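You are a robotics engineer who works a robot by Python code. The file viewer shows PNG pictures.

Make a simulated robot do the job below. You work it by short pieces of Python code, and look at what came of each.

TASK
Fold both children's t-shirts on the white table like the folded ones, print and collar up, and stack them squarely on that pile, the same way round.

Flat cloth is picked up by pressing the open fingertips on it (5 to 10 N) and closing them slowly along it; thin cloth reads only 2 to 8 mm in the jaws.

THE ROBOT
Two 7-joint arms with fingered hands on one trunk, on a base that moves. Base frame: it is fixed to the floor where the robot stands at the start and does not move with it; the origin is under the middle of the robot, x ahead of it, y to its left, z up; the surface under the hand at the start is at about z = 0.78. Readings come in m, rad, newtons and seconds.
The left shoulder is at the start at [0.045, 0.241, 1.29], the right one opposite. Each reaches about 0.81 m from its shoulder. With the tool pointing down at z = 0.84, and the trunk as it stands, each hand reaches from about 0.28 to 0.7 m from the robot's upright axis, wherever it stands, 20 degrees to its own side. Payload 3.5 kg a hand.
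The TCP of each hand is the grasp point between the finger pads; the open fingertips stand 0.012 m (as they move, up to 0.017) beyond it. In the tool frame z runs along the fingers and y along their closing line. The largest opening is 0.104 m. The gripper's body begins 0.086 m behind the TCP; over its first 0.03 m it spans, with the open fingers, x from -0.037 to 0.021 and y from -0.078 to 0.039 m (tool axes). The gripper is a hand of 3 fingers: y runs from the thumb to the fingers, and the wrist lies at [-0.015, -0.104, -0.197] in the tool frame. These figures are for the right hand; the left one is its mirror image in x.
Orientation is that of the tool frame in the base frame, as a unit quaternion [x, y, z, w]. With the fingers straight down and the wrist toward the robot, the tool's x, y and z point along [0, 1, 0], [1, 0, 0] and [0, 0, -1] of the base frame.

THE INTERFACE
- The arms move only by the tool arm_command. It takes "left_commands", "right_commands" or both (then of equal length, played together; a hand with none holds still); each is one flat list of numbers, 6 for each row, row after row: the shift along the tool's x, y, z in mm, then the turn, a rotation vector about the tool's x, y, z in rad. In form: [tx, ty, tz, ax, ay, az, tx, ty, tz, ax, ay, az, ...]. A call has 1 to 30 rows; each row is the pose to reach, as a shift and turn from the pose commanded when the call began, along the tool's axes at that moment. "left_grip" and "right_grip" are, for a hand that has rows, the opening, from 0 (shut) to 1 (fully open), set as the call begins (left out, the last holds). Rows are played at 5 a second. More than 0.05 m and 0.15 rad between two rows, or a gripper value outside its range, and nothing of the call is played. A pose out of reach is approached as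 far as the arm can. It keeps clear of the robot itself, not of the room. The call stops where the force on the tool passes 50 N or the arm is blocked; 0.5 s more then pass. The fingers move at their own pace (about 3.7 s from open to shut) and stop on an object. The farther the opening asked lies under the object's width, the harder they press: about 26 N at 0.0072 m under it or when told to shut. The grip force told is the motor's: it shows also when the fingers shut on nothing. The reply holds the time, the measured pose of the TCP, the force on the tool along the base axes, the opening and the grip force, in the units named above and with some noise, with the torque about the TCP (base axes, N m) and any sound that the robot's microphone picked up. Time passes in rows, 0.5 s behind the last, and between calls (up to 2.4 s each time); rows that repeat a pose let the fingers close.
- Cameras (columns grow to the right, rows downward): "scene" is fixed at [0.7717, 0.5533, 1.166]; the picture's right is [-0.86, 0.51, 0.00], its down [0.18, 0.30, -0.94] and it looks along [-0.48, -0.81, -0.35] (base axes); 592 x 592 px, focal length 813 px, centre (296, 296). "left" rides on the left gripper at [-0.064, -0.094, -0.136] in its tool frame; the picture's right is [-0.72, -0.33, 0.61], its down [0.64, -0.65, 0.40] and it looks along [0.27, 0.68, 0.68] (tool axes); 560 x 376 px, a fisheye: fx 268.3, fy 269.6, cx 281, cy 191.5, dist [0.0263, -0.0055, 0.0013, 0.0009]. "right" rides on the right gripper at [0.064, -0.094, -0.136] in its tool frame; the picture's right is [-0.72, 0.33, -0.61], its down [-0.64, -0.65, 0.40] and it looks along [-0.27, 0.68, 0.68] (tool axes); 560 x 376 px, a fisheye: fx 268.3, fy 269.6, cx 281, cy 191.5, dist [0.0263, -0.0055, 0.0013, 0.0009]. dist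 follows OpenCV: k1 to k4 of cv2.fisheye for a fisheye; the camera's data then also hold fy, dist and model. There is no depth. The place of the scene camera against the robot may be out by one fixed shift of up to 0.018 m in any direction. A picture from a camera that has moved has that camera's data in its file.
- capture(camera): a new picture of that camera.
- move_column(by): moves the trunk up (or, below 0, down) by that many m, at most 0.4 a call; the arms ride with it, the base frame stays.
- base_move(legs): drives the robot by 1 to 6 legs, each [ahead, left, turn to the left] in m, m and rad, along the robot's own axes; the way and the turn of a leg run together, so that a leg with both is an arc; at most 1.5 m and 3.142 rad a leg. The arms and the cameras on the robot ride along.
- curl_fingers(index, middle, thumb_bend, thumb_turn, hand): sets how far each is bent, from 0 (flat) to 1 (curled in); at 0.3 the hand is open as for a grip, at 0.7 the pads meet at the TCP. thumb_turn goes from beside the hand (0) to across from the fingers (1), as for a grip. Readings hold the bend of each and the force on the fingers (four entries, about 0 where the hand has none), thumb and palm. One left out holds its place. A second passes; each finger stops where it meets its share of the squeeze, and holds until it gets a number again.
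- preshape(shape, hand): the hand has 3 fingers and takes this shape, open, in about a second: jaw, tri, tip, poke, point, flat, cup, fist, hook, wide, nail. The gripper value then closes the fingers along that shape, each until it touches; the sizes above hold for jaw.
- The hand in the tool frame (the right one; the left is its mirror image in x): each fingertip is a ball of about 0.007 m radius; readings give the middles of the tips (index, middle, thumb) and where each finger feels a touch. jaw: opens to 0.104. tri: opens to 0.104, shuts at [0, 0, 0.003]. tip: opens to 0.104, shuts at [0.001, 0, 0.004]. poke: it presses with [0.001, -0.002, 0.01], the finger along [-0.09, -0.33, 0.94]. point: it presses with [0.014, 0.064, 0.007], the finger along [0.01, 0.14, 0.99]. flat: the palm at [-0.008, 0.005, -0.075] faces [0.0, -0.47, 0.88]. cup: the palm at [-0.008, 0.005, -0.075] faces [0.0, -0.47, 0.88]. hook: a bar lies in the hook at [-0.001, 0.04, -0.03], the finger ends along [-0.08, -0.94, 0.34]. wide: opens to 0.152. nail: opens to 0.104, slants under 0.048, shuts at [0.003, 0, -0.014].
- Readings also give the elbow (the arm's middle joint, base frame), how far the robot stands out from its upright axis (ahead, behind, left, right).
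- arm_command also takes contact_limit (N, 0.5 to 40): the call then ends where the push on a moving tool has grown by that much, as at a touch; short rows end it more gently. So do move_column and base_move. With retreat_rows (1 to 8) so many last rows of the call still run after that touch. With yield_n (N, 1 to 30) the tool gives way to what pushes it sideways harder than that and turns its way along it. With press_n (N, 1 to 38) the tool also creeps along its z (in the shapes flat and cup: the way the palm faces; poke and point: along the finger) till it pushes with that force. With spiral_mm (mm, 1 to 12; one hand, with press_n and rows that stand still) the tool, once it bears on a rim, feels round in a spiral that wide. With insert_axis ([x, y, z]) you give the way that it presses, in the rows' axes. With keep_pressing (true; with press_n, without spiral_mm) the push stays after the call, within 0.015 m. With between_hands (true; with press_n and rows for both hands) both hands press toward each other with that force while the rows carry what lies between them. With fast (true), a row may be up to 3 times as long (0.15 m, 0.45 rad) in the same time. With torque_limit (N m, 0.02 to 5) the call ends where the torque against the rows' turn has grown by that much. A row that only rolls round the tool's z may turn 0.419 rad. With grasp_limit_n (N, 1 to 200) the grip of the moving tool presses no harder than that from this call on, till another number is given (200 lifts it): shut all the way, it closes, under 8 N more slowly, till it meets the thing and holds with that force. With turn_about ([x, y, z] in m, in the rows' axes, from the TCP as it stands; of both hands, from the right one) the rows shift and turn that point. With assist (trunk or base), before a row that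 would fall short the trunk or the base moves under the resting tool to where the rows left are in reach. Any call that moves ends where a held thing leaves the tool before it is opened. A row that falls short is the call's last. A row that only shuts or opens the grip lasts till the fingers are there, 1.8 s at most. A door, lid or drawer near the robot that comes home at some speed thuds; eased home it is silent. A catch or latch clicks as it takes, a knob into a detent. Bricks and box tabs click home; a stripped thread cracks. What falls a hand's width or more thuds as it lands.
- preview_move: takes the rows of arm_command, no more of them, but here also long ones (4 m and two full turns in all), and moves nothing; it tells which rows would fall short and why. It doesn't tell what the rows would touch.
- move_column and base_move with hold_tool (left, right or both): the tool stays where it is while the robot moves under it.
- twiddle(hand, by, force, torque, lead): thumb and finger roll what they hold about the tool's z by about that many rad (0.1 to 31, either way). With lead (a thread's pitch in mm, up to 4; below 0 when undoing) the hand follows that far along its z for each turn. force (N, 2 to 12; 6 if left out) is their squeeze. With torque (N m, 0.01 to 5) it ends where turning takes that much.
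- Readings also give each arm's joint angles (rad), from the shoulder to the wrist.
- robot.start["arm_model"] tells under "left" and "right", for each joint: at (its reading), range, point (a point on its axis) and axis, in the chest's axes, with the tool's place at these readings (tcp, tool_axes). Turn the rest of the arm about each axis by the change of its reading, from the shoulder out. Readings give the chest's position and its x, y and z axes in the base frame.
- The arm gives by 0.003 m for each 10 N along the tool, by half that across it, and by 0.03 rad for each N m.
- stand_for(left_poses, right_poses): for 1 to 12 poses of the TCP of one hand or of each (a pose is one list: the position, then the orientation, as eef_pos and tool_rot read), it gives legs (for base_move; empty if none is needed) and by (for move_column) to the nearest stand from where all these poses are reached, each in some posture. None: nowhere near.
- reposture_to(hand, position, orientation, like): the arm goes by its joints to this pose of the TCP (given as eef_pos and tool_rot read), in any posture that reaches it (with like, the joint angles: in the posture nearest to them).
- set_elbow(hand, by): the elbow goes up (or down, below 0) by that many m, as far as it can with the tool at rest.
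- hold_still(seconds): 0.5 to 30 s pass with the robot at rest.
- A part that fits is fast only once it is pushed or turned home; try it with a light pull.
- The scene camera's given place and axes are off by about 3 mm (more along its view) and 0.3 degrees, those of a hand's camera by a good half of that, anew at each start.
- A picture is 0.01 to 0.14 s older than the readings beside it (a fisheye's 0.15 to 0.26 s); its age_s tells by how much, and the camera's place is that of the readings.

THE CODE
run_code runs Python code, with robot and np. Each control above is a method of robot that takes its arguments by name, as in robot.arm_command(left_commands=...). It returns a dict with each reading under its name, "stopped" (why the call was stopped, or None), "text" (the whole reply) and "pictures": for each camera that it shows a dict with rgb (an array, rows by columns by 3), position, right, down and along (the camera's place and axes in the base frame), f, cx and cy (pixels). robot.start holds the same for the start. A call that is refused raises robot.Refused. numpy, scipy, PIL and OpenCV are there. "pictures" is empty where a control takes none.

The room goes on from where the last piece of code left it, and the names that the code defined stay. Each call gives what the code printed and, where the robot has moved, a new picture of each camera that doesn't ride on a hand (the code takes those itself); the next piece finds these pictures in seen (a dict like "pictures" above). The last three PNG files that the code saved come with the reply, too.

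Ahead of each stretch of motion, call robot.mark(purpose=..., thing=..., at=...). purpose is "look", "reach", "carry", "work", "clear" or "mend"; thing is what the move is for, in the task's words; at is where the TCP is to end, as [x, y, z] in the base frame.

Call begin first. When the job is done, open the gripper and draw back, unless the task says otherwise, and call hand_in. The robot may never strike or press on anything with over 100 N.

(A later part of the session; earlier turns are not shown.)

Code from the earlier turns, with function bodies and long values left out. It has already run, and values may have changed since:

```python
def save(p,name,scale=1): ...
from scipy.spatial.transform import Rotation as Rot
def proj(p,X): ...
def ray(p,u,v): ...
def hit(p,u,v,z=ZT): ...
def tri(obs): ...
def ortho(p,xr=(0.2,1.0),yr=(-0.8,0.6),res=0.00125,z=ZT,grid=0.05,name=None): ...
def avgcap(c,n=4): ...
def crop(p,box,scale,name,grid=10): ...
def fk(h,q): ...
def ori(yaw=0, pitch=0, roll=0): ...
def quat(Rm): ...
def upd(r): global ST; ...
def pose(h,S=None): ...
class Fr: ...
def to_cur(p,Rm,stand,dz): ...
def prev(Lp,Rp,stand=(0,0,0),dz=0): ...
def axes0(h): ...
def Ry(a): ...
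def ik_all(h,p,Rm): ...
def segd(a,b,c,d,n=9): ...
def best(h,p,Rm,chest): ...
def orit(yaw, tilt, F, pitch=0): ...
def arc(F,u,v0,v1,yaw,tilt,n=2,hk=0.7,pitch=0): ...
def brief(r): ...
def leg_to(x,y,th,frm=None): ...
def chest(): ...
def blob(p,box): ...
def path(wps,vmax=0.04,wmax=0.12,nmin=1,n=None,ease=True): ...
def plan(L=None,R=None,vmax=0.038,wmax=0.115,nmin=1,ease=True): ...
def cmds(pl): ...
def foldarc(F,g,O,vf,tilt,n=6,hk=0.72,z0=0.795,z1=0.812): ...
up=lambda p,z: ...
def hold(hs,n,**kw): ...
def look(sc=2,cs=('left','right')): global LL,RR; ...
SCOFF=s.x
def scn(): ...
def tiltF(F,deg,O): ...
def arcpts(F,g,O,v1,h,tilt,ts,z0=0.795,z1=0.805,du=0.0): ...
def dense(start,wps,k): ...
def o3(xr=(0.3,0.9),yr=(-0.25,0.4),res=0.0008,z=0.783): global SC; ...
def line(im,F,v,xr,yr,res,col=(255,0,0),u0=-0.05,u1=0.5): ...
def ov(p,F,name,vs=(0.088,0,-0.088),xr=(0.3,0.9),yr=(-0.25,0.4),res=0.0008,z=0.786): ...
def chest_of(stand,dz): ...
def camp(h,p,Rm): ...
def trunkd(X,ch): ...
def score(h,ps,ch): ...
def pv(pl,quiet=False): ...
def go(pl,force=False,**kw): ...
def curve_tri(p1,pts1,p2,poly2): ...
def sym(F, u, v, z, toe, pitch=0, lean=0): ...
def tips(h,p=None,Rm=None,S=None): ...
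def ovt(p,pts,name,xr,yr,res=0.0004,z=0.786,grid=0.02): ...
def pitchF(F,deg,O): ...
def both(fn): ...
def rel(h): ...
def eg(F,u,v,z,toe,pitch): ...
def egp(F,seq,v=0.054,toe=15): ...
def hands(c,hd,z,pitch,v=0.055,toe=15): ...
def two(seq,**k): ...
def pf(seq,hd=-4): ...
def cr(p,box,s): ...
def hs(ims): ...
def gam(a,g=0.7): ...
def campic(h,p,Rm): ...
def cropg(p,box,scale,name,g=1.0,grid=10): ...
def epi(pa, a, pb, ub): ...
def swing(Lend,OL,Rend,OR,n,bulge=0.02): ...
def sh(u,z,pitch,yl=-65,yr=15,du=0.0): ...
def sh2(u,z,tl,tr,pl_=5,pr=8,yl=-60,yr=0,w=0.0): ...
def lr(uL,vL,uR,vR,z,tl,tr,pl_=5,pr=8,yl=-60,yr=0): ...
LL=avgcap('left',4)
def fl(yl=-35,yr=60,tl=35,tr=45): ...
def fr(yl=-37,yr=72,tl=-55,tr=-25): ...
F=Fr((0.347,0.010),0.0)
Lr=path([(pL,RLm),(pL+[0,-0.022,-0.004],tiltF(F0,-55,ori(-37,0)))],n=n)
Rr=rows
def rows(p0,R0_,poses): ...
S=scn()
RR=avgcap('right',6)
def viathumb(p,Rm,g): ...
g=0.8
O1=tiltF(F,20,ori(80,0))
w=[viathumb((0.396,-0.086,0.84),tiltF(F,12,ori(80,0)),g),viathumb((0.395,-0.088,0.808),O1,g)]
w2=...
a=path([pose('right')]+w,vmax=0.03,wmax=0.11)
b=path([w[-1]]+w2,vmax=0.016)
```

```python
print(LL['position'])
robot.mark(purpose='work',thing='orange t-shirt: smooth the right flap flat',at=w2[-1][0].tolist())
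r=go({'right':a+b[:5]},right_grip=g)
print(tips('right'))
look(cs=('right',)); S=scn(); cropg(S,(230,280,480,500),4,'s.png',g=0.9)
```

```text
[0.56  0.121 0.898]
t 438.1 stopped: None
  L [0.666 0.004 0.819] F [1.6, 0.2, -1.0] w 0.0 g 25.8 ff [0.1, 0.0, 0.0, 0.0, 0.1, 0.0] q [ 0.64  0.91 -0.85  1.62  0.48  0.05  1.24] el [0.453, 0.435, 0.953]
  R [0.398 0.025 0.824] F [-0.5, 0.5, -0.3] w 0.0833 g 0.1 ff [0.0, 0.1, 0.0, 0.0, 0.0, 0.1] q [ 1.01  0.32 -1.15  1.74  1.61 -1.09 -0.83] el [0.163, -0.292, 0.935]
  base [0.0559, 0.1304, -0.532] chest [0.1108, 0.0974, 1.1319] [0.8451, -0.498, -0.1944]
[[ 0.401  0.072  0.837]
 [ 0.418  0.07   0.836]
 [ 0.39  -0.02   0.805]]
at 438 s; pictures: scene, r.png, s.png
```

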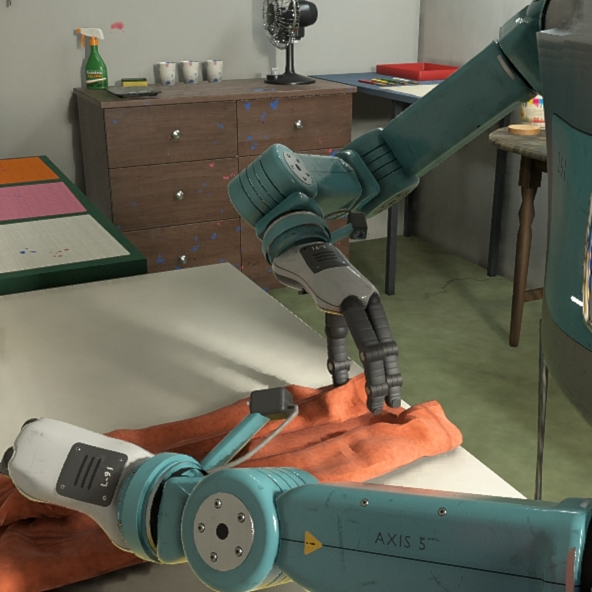

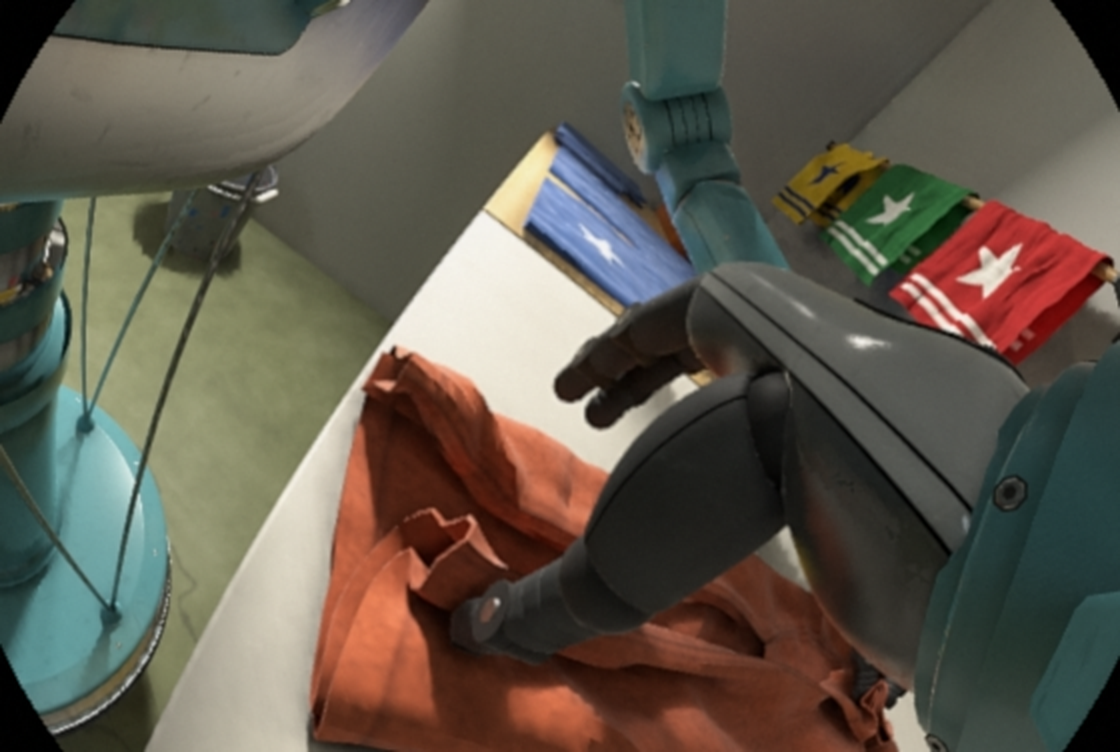

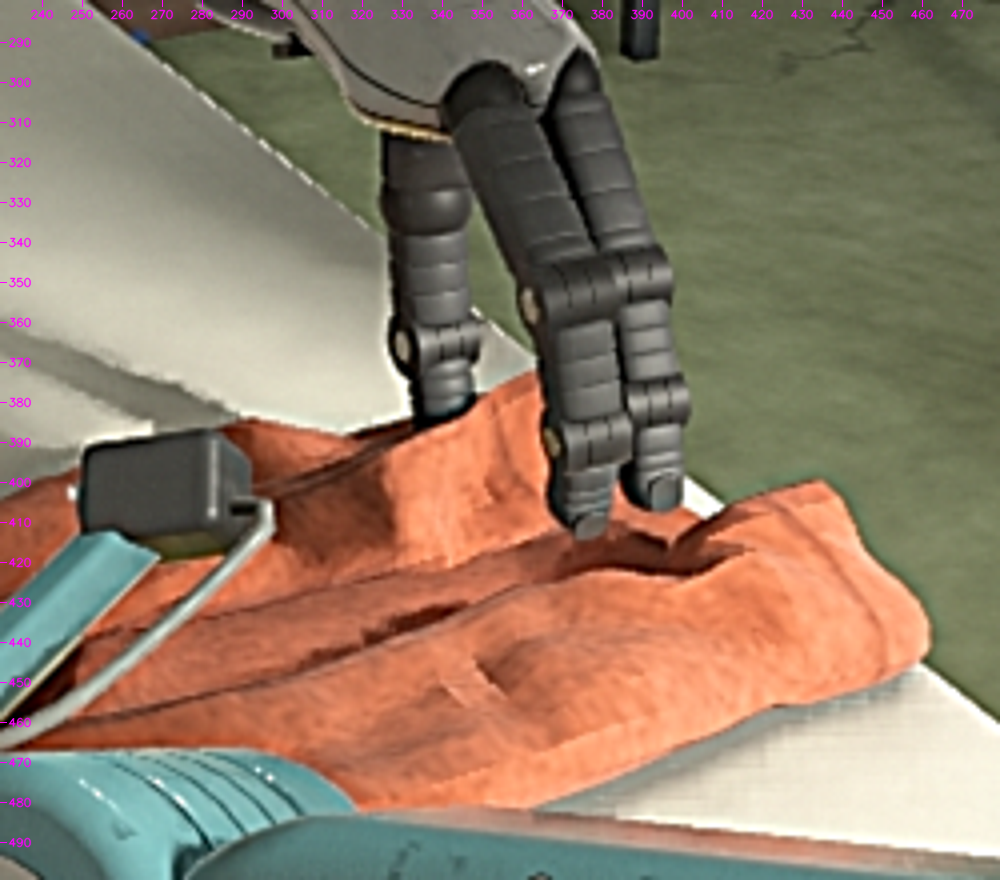

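```python
print(hit(RR,156,369,0.788),hit(RR,215,256,0.815))
w3=[viathumb((0.384,0.008,0.803),O1,g),viathumb((0.382,0.024,0.806),tiltF(F,18,ori(80,0)),g),viathumb((0.388,0.03,0.825),tiltF(F,14,ori(80,0)),g),viathumb((0.40,0.0,0.875),tiltF(F,5,ori(72,0)),g)]
r=go(plan(R=w3,vmax=0.018))
look(cs=('right',)); S=scn(); cropg(S,(230,280,480,500),4,'s.png',g=0.9)
ov(RR,F,'o2.png',xr=(0.28,0.80),yr=(-0.2,0.2),res=0.0006,z=0.79);
```

```text
[ 0.356 -0.062  0.788] [0.365 0.001 0.815]
t 440.4 stopped: None
  L [0.666 0.004 0.819] F [1.9, -0.3, -0.8] w 0.0 g 25.9 ff [0.0, 0.1, 0.0, 0.1, 0.0, 0.0] q [ 0.64  0.91 -0.85  1.62  0.48  0.05  1.24] el [0.453, 0.435, 0.953]
  R [0.415 0.046 0.882] F [-0.2, 0.9, -0.7] w 0.0833 g 0.0 ff [0.0, 0.0, 0.0, 0.0, 0.0, 0.0] q [ 1.24  0.17 -1.21  1.84  1.34 -1.23 -0.29] el [0.222, -0.276, 0.986]
  base [0.0559, 0.1304, -0.532] chest [0.1108, 0.0974, 1.1319] [0.8451, -0.498, -0.1945]
at 440 s; pictures: scene, r.png, s.png, o2.png
```

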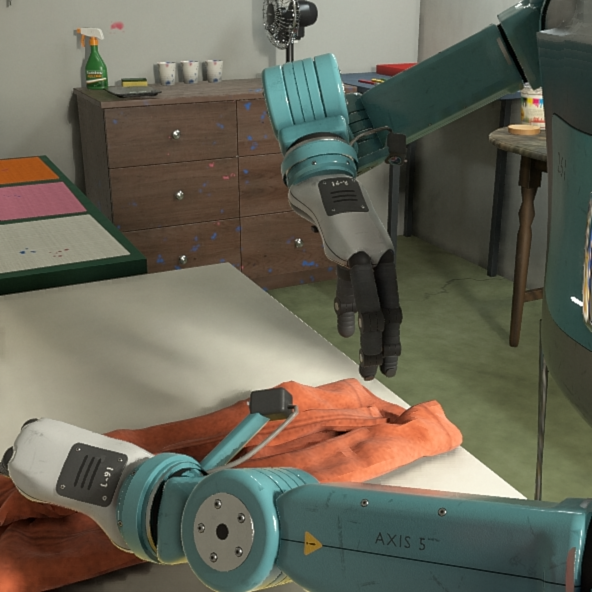

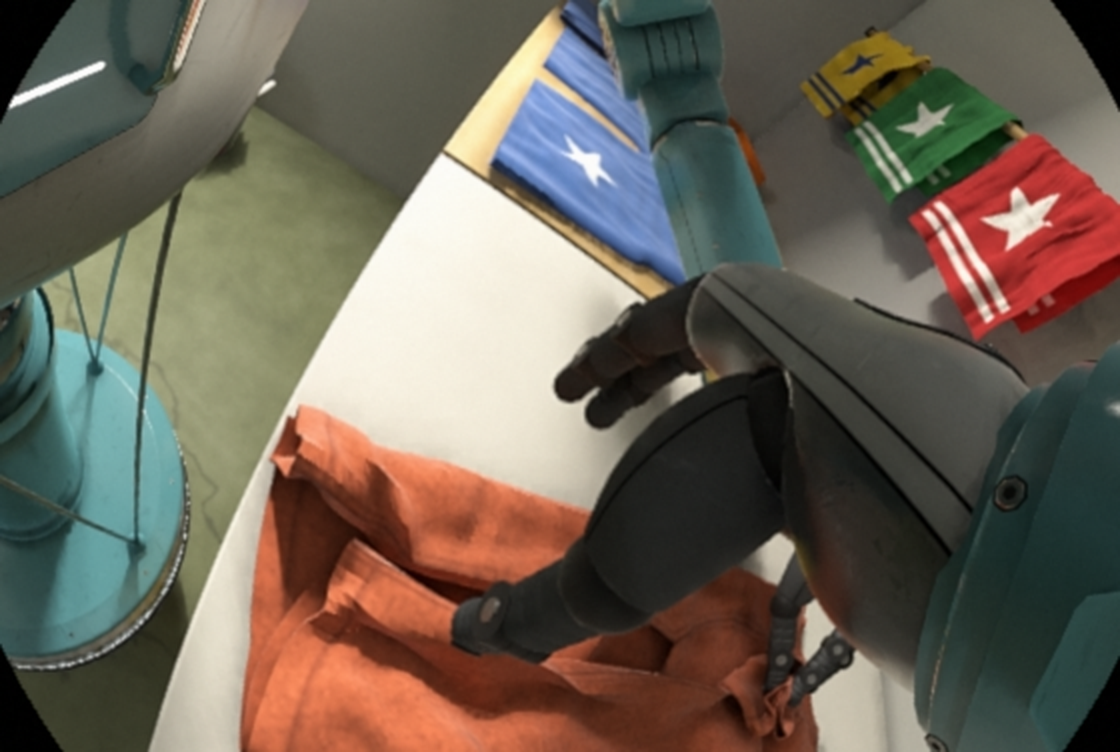

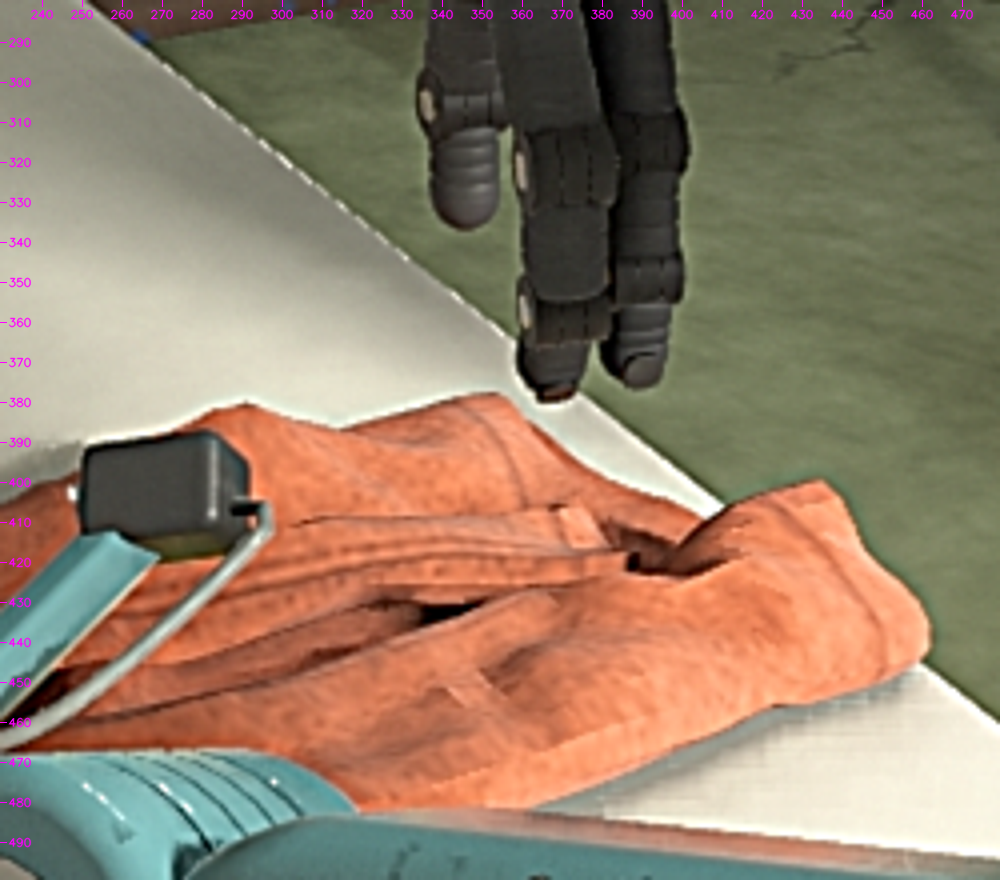

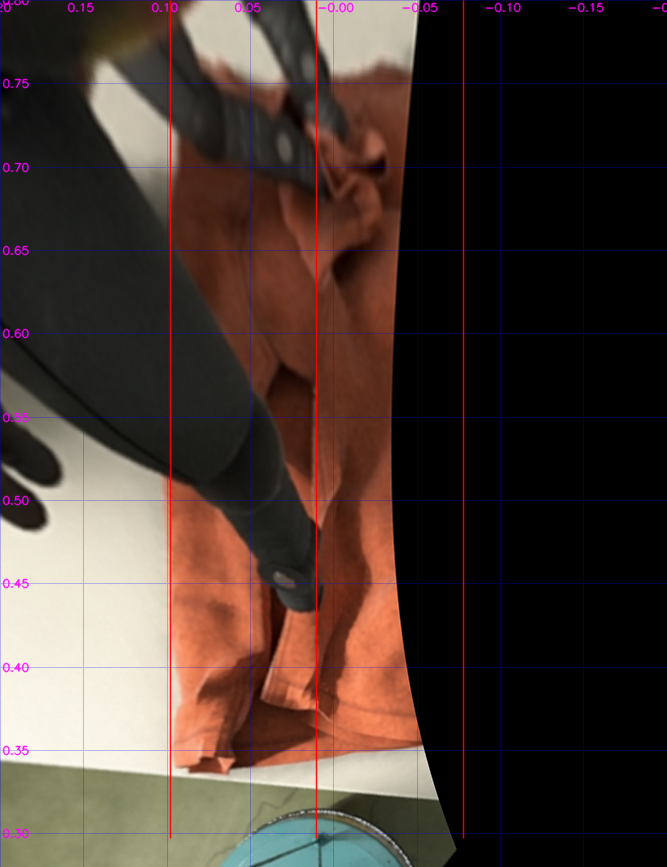

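```python
OL=ori(-37,0)
Lw=[(np.array([0.666,-0.018,0.842]),tiltF(F,-45,OL)),(np.array([0.666,-0.052,0.846]),tiltF(F,-32,OL))]
Rw=[(np.array([0.44,-0.04,0.91]),ori(55,5)),(np.array([0.50,-0.15,0.93]),ori(32,10))]
for p,Rm in Lw: print('L',score('left',[(p,Rm)],chest()))
for p,Rm in Rw: print('R',score('right',[(p,Rm)],chest()))
p,Rm=Rw[-1]
cam=dict(RR); cam['position']=p+Rm@np.array([0.064,-0.094,-0.136]); 
for k,v in (('right',[-0.72,0.33,-0.61]),('down',[-0.64,-0.65,0.40]),('along',[-0.27,0.68,0.68])): cam[k]=Rm@np.array(v)
print(cam['position'],proj(cam,np.array([[0.36,-0.06,0.79],[0.55,-0.06,0.79],[0.76,-0.06,0.79],[0.36,0.1,0.79],[0.76,0.1,0.79]])))
```

```text
L 0.7129205925412346
L 0.7592256843007248
R 0.5904390647844622
R 0.7025928160727113
[ 0.368 -0.157  1.048] [[ 20.215 249.857]
 [185.74  209.874]
 [283.808 186.713]
 [  6.451 112.865]
 [243.077 117.597]]
at 440 s; pictures: none, as the robot has not moved
```

```python
robot.mark(purpose='work',thing='orange t-shirt: widen the right fold to the pile width',at=Lw[-1][0].tolist())
Rw[-1]=(np.array([0.50,-0.15,0.93]),ori(38,4))
r=go(plan(L=Lw,R=Rw,vmax=0.034),right_grip=0.33)
look()
ov(RR,F,'o2.png',xr=(0.28,0.84),yr=(-0.2,0.2),res=0.0006,z=0.788);
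```

```text
t 442.4 stopped: None
  L [ 0.666 -0.052  0.846] F [1.2, 0.2, -0.9] w 0.0 g 26.1 ff [0.0, 0.0, 0.1, 0.0, 0.0, 0.0] q [ 1.    0.81 -1.04  1.75  0.54 -0.62  1.12] el [0.501, 0.38, 0.982]
  R [ 0.5   -0.15   0.929] F [-0.2, 0.9, -0.5] w 0.0348 g 0.0 ff [0.1, 0.1, 0.1, 0.0, 0.0, 0.0] q [ 1.35  0.45 -1.03  1.69  1.31 -1.24 -0.12] el [0.178, -0.347, 1.028]
  base [0.0559, 0.1304, -0.532] chest [0.1106, 0.0976, 1.1323] [0.8452, -0.4981, -0.194]
at 442 s; pictures: scene, l.png, r.png, o2.png
```

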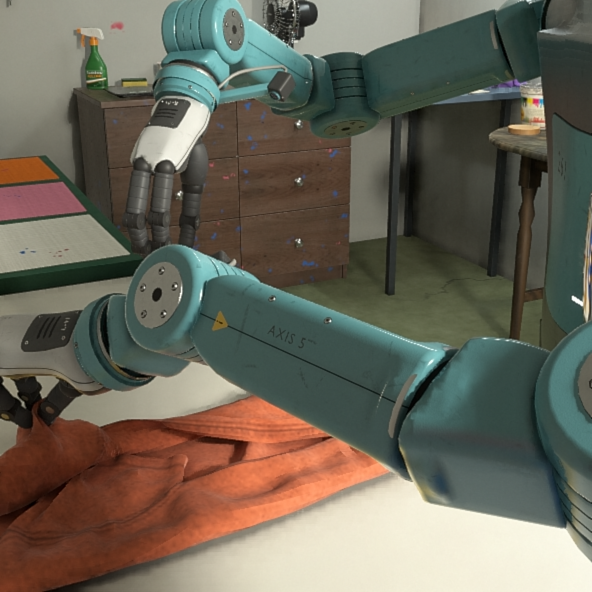

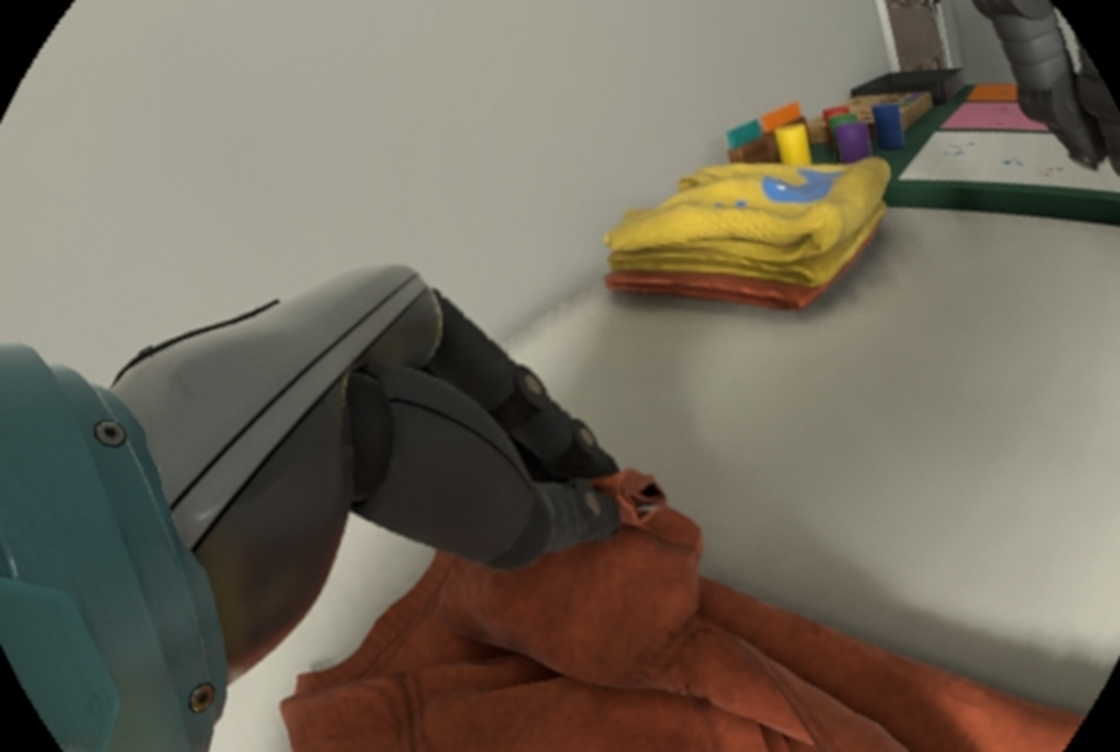

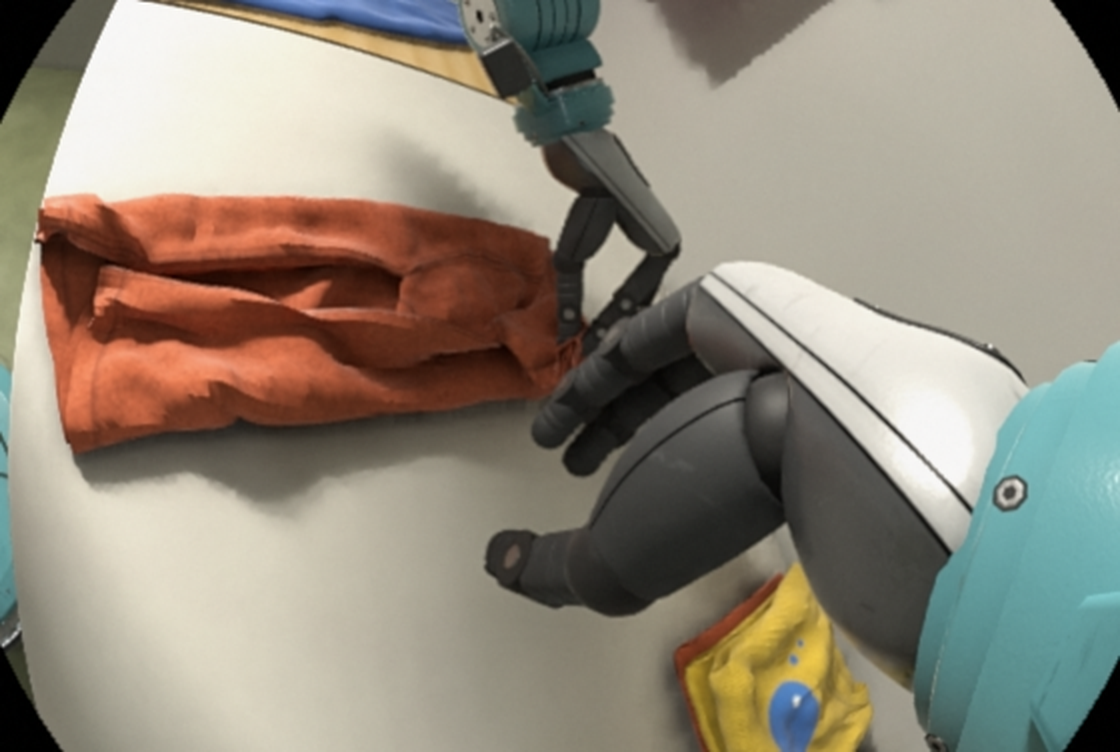

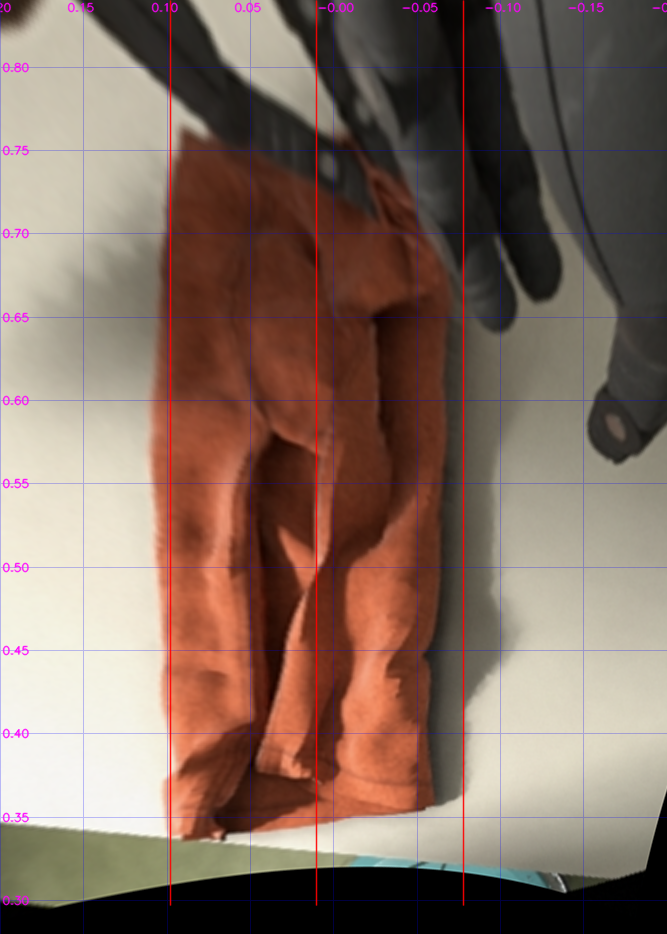

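```python
robot.mark(purpose='work',thing='orange t-shirt: lay the right sleeve flat',at=[0.664,0.02,0.817])
r=go(plan(L=[(np.array([0.665,-0.015,0.840]),tiltF(F,-42,OL)),(np.array([0.664,0.02,0.817]),tiltF(F,-50,OL))],vmax=0.02))
look()
ov(RR,F,'o2.png',xr=(0.28,0.84),yr=(-0.2,0.2),res=0.0006,z=0.788);
```

```text
t 444.0 stopped: None
  L [0.664 0.02  0.817] F [1.2, -1.1, -1.2] w 0.0 g 26.0 ff [0.1, 0.0, 0.0, 0.1, 0.0, 0.1] q [ 0.56  0.94 -0.76  1.71  0.37 -0.06  1.25] el [0.443, 0.448, 0.953]
  R [ 0.5   -0.15   0.929] F [-0.6, 1.0, -0.4] w 0.0357 g 0.1 ff [0.0, 0.0, 0.0, 0.0, 0.0, 0.1] q [ 1.35  0.45 -1.03  1.69  1.31 -1.23 -0.12] el [0.178, -0.347, 1.028]
  base [0.0559, 0.1304, -0.532] chest [0.1106, 0.0974, 1.1323] [0.8451, -0.4981, -0.1941]
at 444 s; pictures: scene, l.png, r.png, o2.png
```

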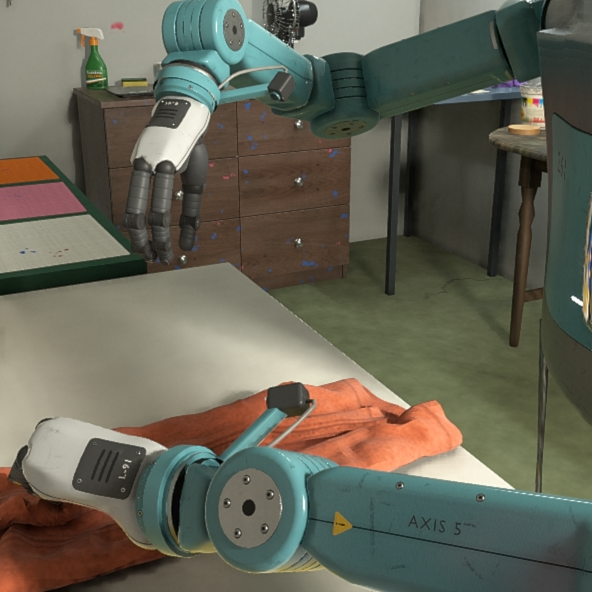

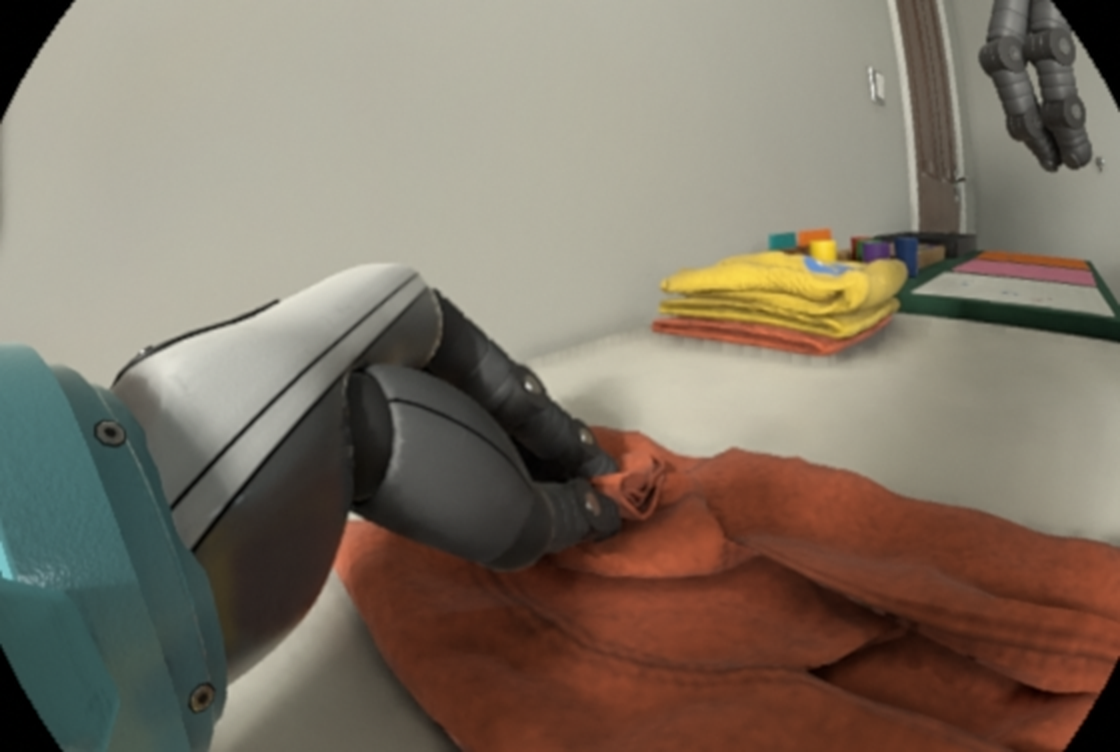

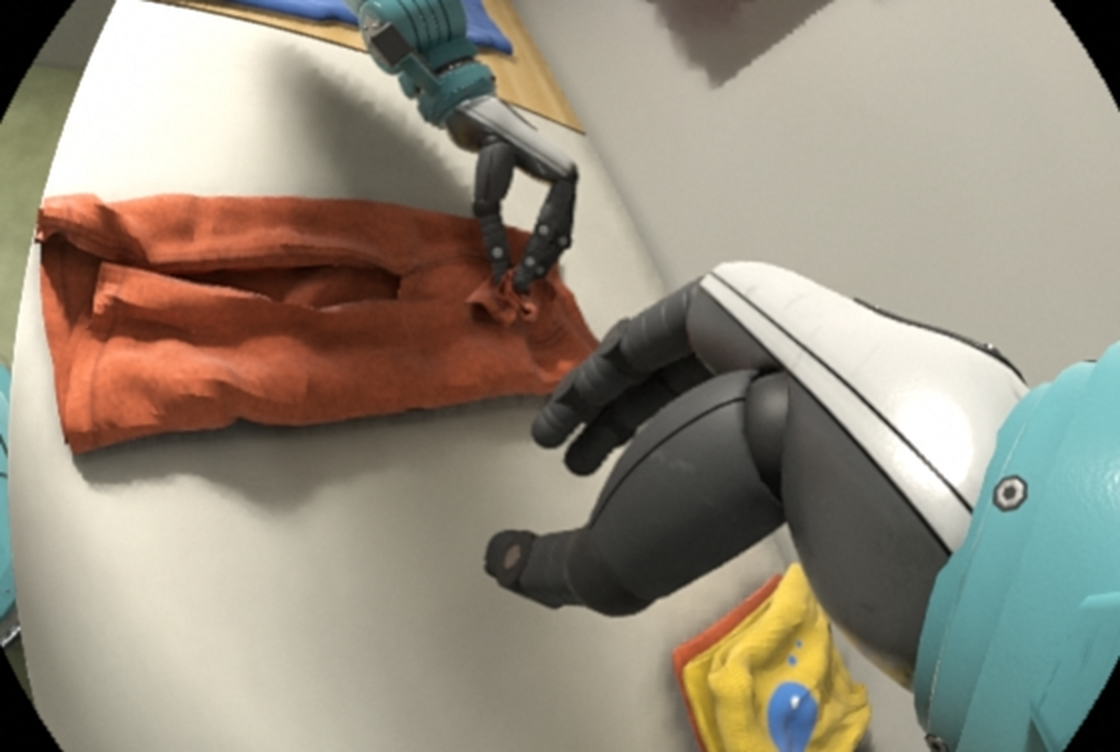

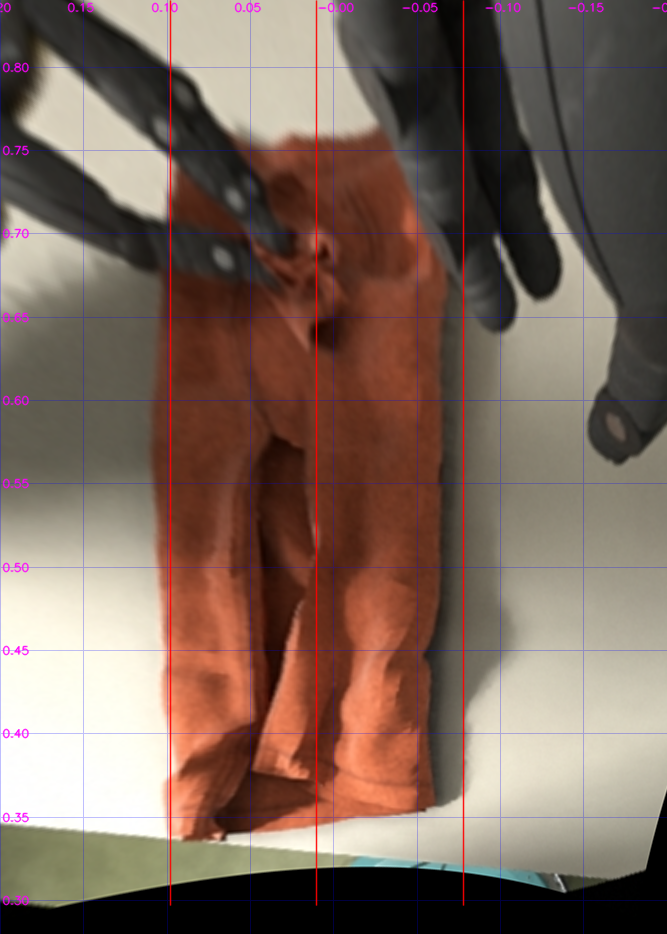

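```python
pL,RLm=pose('left')
robot.mark(purpose='clear',thing='orange t-shirt: let go of the cuff',at=[0.655,0.075,0.885])
Lr=[(pL,RLm),(pL+[0,0.003,0.001],tiltF(F,-47,OL))]
Lr+=path([Lr[-1],(np.array([0.662,0.045,0.822]),tiltF(F,-36,OL)),(np.array([0.655,0.075,0.885]),tiltF(F,-10,OL))],vmax=0.02,wmax=0.1)
print(len(Lr))
r=go({'left':Lr},left_grip=0.33)
look()
ov(RR,F,'o2.png',xr=(0.28,0.84),yr=(-0.2,0.2),res=0.0006,z=0.788);
```

```text
10
t 447.2 stopped: None
  L [0.655 0.075 0.885] F [1.0, -0.2, -0.5] w 0.0354 g 0.1 ff [0.1, 0.1, 0.0, 0.1, 0.0, 0.0] q [ 1.24  1.13 -1.14  2.03  0.88 -0.99  0.92] el [0.501, 0.451, 1.061]
  R [ 0.5   -0.15   0.929] F [-1.0, 0.8, -0.5] w 0.0357 g 0.1 ff [0.0, 0.0, 0.0, 0.1, 0.0, 0.0] q [ 1.35  0.45 -1.03  1.69  1.31 -1.24 -0.12] el [0.179, -0.348, 1.028]
  base [0.0559, 0.1304, -0.532] chest [0.1109, 0.0974, 1.1317] [0.8451, -0.498, -0.1947]
at 447 s; pictures: scene, l.png, r.png, o2.png
```

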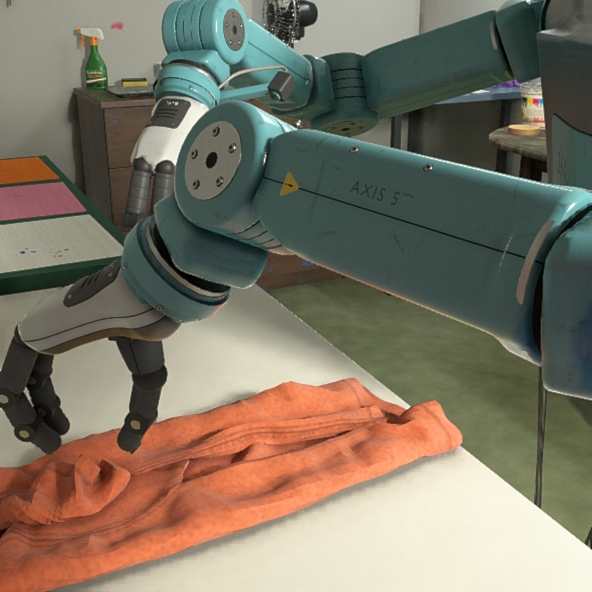

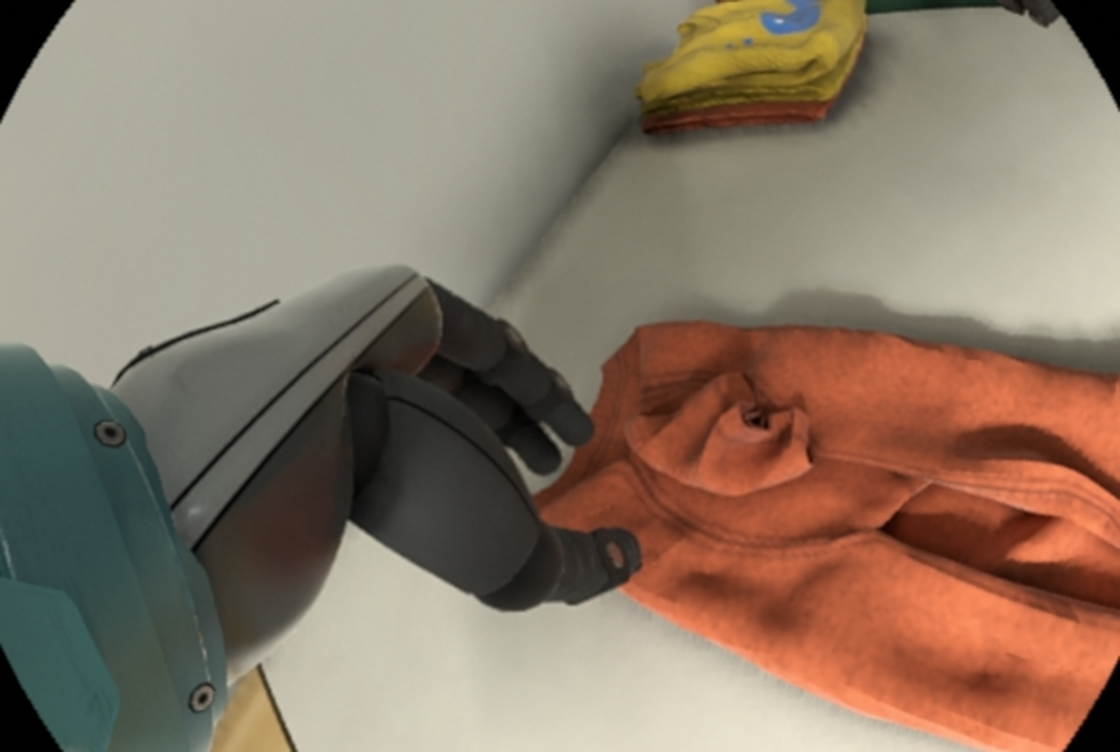

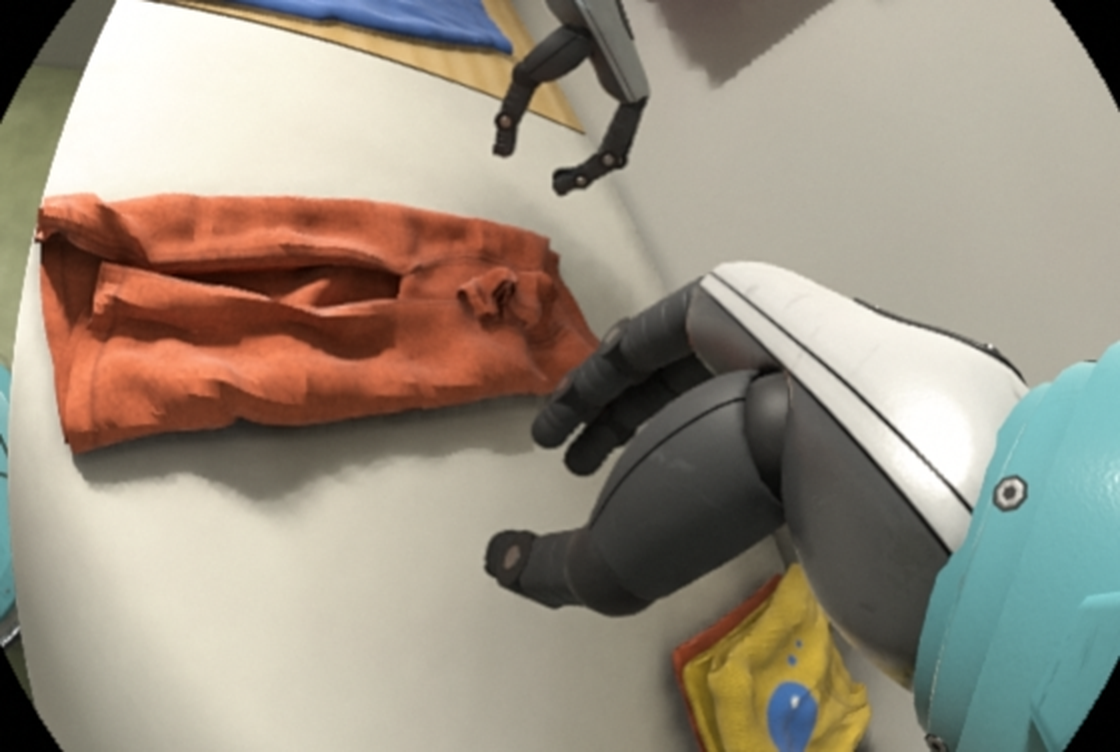

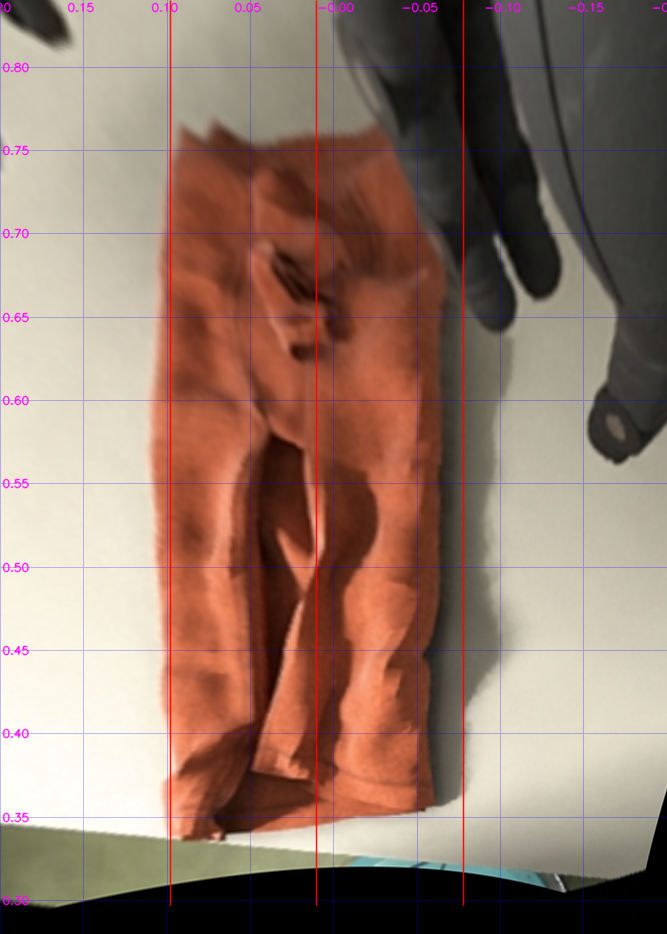

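```python
LL=avgcap('left',5); RR=avgcap('right',5); S=avgcap('scene',3); S['position']=S['position']+SCOFF
cropg(LL,(280,150,440,300),6,'l.png',g=0.8)
cropg(RR,(195,100,305,205),8,'r.png',g=0.7)
cropg(S,(0,420,200,590),5,'s.png',g=0.9)
print(tri([(LL,378,208),(RR,251,146)]))
print(tri([(LL,404,232),(RR,230,146),(S,130,477)]))
```

```text
(array([0.64 , 0.004, 0.818]), [np.float64(0.0005268510598876572), np.float64(0.000526851059887486)])
(array([0.618, 0.014, 0.8  ]), [np.float64(0.001724545056438176), np.float64(0.0013788060403865476), np.float64(0.001728992550104806)])
at 447 s; pictures: l.png, r.png, s.png
```

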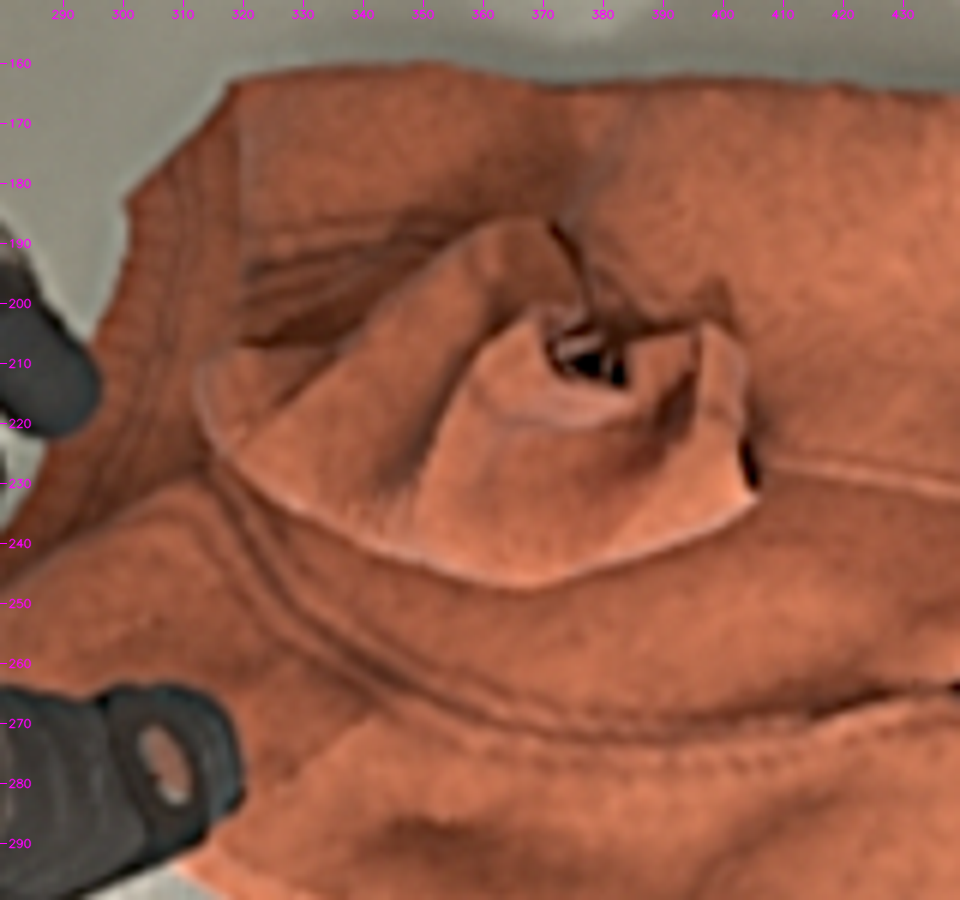

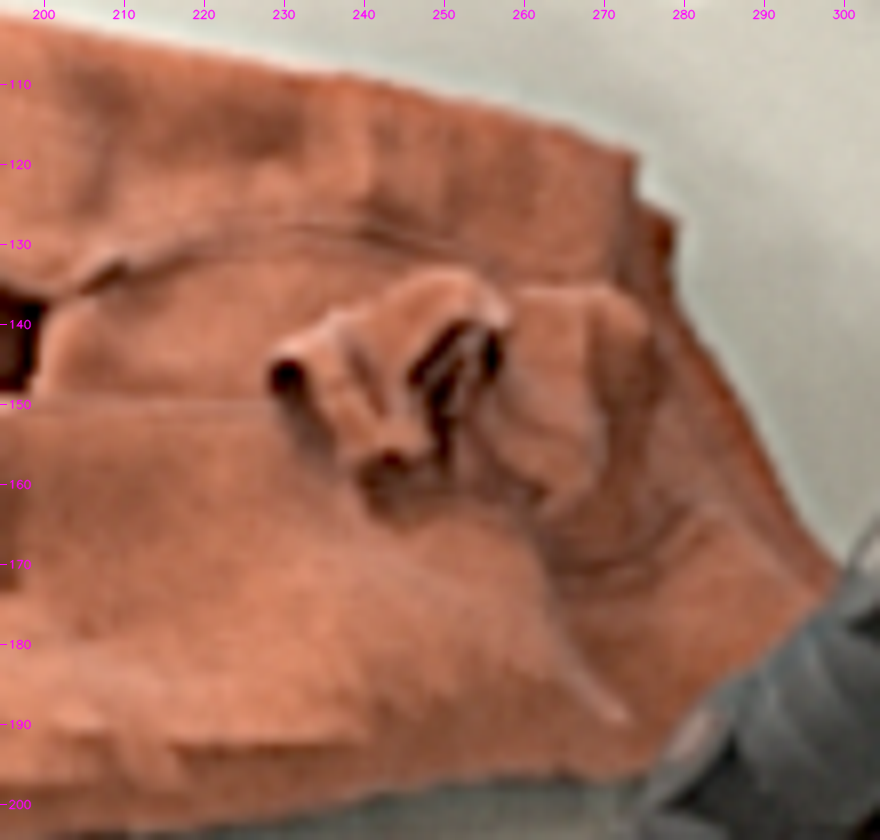

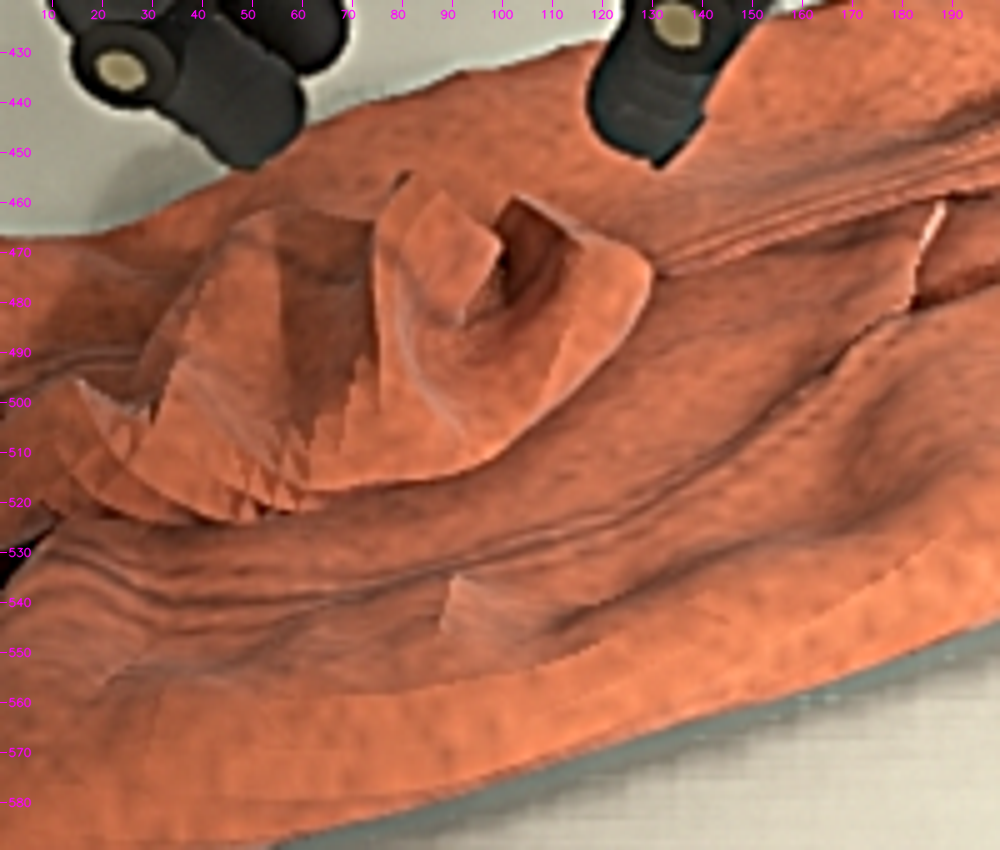

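```python
def viafing(p,Rm,g,h='left'): return (np.array(p)-Rm@np.array([0.0025 if h=='left' else -0.0025,(0.007+0.052*g),0.004]),Rm)
g=0.6
for yaw in (-45,-55,-65):
  for pit in (-8,-15):
    O2=ori(yaw,pit)
    w=[viafing((0.674,-0.03,0.845),O2,g),viafing((0.672,-0.03,0.811),O2,g),viafing((0.645,0.066,0.81),O2,g)]
    print(yaw,pit,[round(score('left',[x],chest()),2) for x in w],w[1][0]+O2@np.array([0,-0.039,0.002]))
```

```text
-45 -8 [np.float64(0.83), np.float64(0.85), np.float64(0.53)] [0.616 0.022 0.824]
-45 -15 [np.float64(0.85), np.float64(0.9), np.float64(0.63)] [0.618 0.021 0.833]
-55 -8 [np.float64(0.87), np.float64(0.89), np.float64(0.58)] [0.626 0.031 0.824]
-55 -15 [np.float64(0.91), np.float64(0.91), np.float64(0.67)] [0.627 0.029 0.833]
-65 -8 [np.float64(0.93), np.float64(0.95), np.float64(0.64)] [0.638 0.038 0.824]
-65 -15 [np.float64(0.89), np.float64(0.94), np.float64(0.72)] [0.638 0.036 0.833]
at 447 s; pictures: none, as the robot has not moved
```

```python
O2=ori(-58,-15)
w=[viafing((0.678,-0.026,0.848),O2,g),viafing((0.672,-0.031,0.812),O2,g)]
w2=[viafing((0.660,0.01,0.810),O2,g),viafing((0.645,0.064,0.810),O2,g),viafing((0.645,0.072,0.825),ori(-55,-12),g),viafing((0.665,0.068,0.87),ori(-45,-5),g)]
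a=path([pose('left')]+w,vmax=0.03,wmax=0.11); b=path([w[-1]]+w2,vmax=0.017)
print(len(a),len(b))
robot.mark(purpose='work',thing='orange t-shirt: smooth the cuff flat',at=w2[-1][0].tolist())
r=go({'left':a+b},left_grip=g)
look()
ov(RR,F,'o2.png',xr=(0.28,0.84),yr=(-0.2,0.2),res=0.0006,z=0.788);
```

```text
8 11
t 451.4 stopped: None
  L [0.637 0.093 0.877] F [0.4, -0.9, -0.4] w 0.0606 g 0.1 ff [0.1, 0.0, 0.0, 0.1, 0.1, 0.0] q [ 1.32  1.08 -1.18  1.99  1.05 -1.18  0.66] el [0.511, 0.435, 1.067]
  R [ 0.5   -0.15   0.929] F [0.0, 0.6, 0.0] w 0.0357 g 0.1 ff [0.0, 0.0, 0.0, 0.0, 0.0, 0.0] q [ 1.35  0.45 -1.03  1.69  1.31 -1.23 -0.12] el [0.178, -0.347, 1.028]
  base [0.0559, 0.1304, -0.532] chest [0.1105, 0.0976, 1.1327] [0.8452, -0.4981, -0.1936]
at 451 s; pictures: scene, l.png, r.png, o2.png
```

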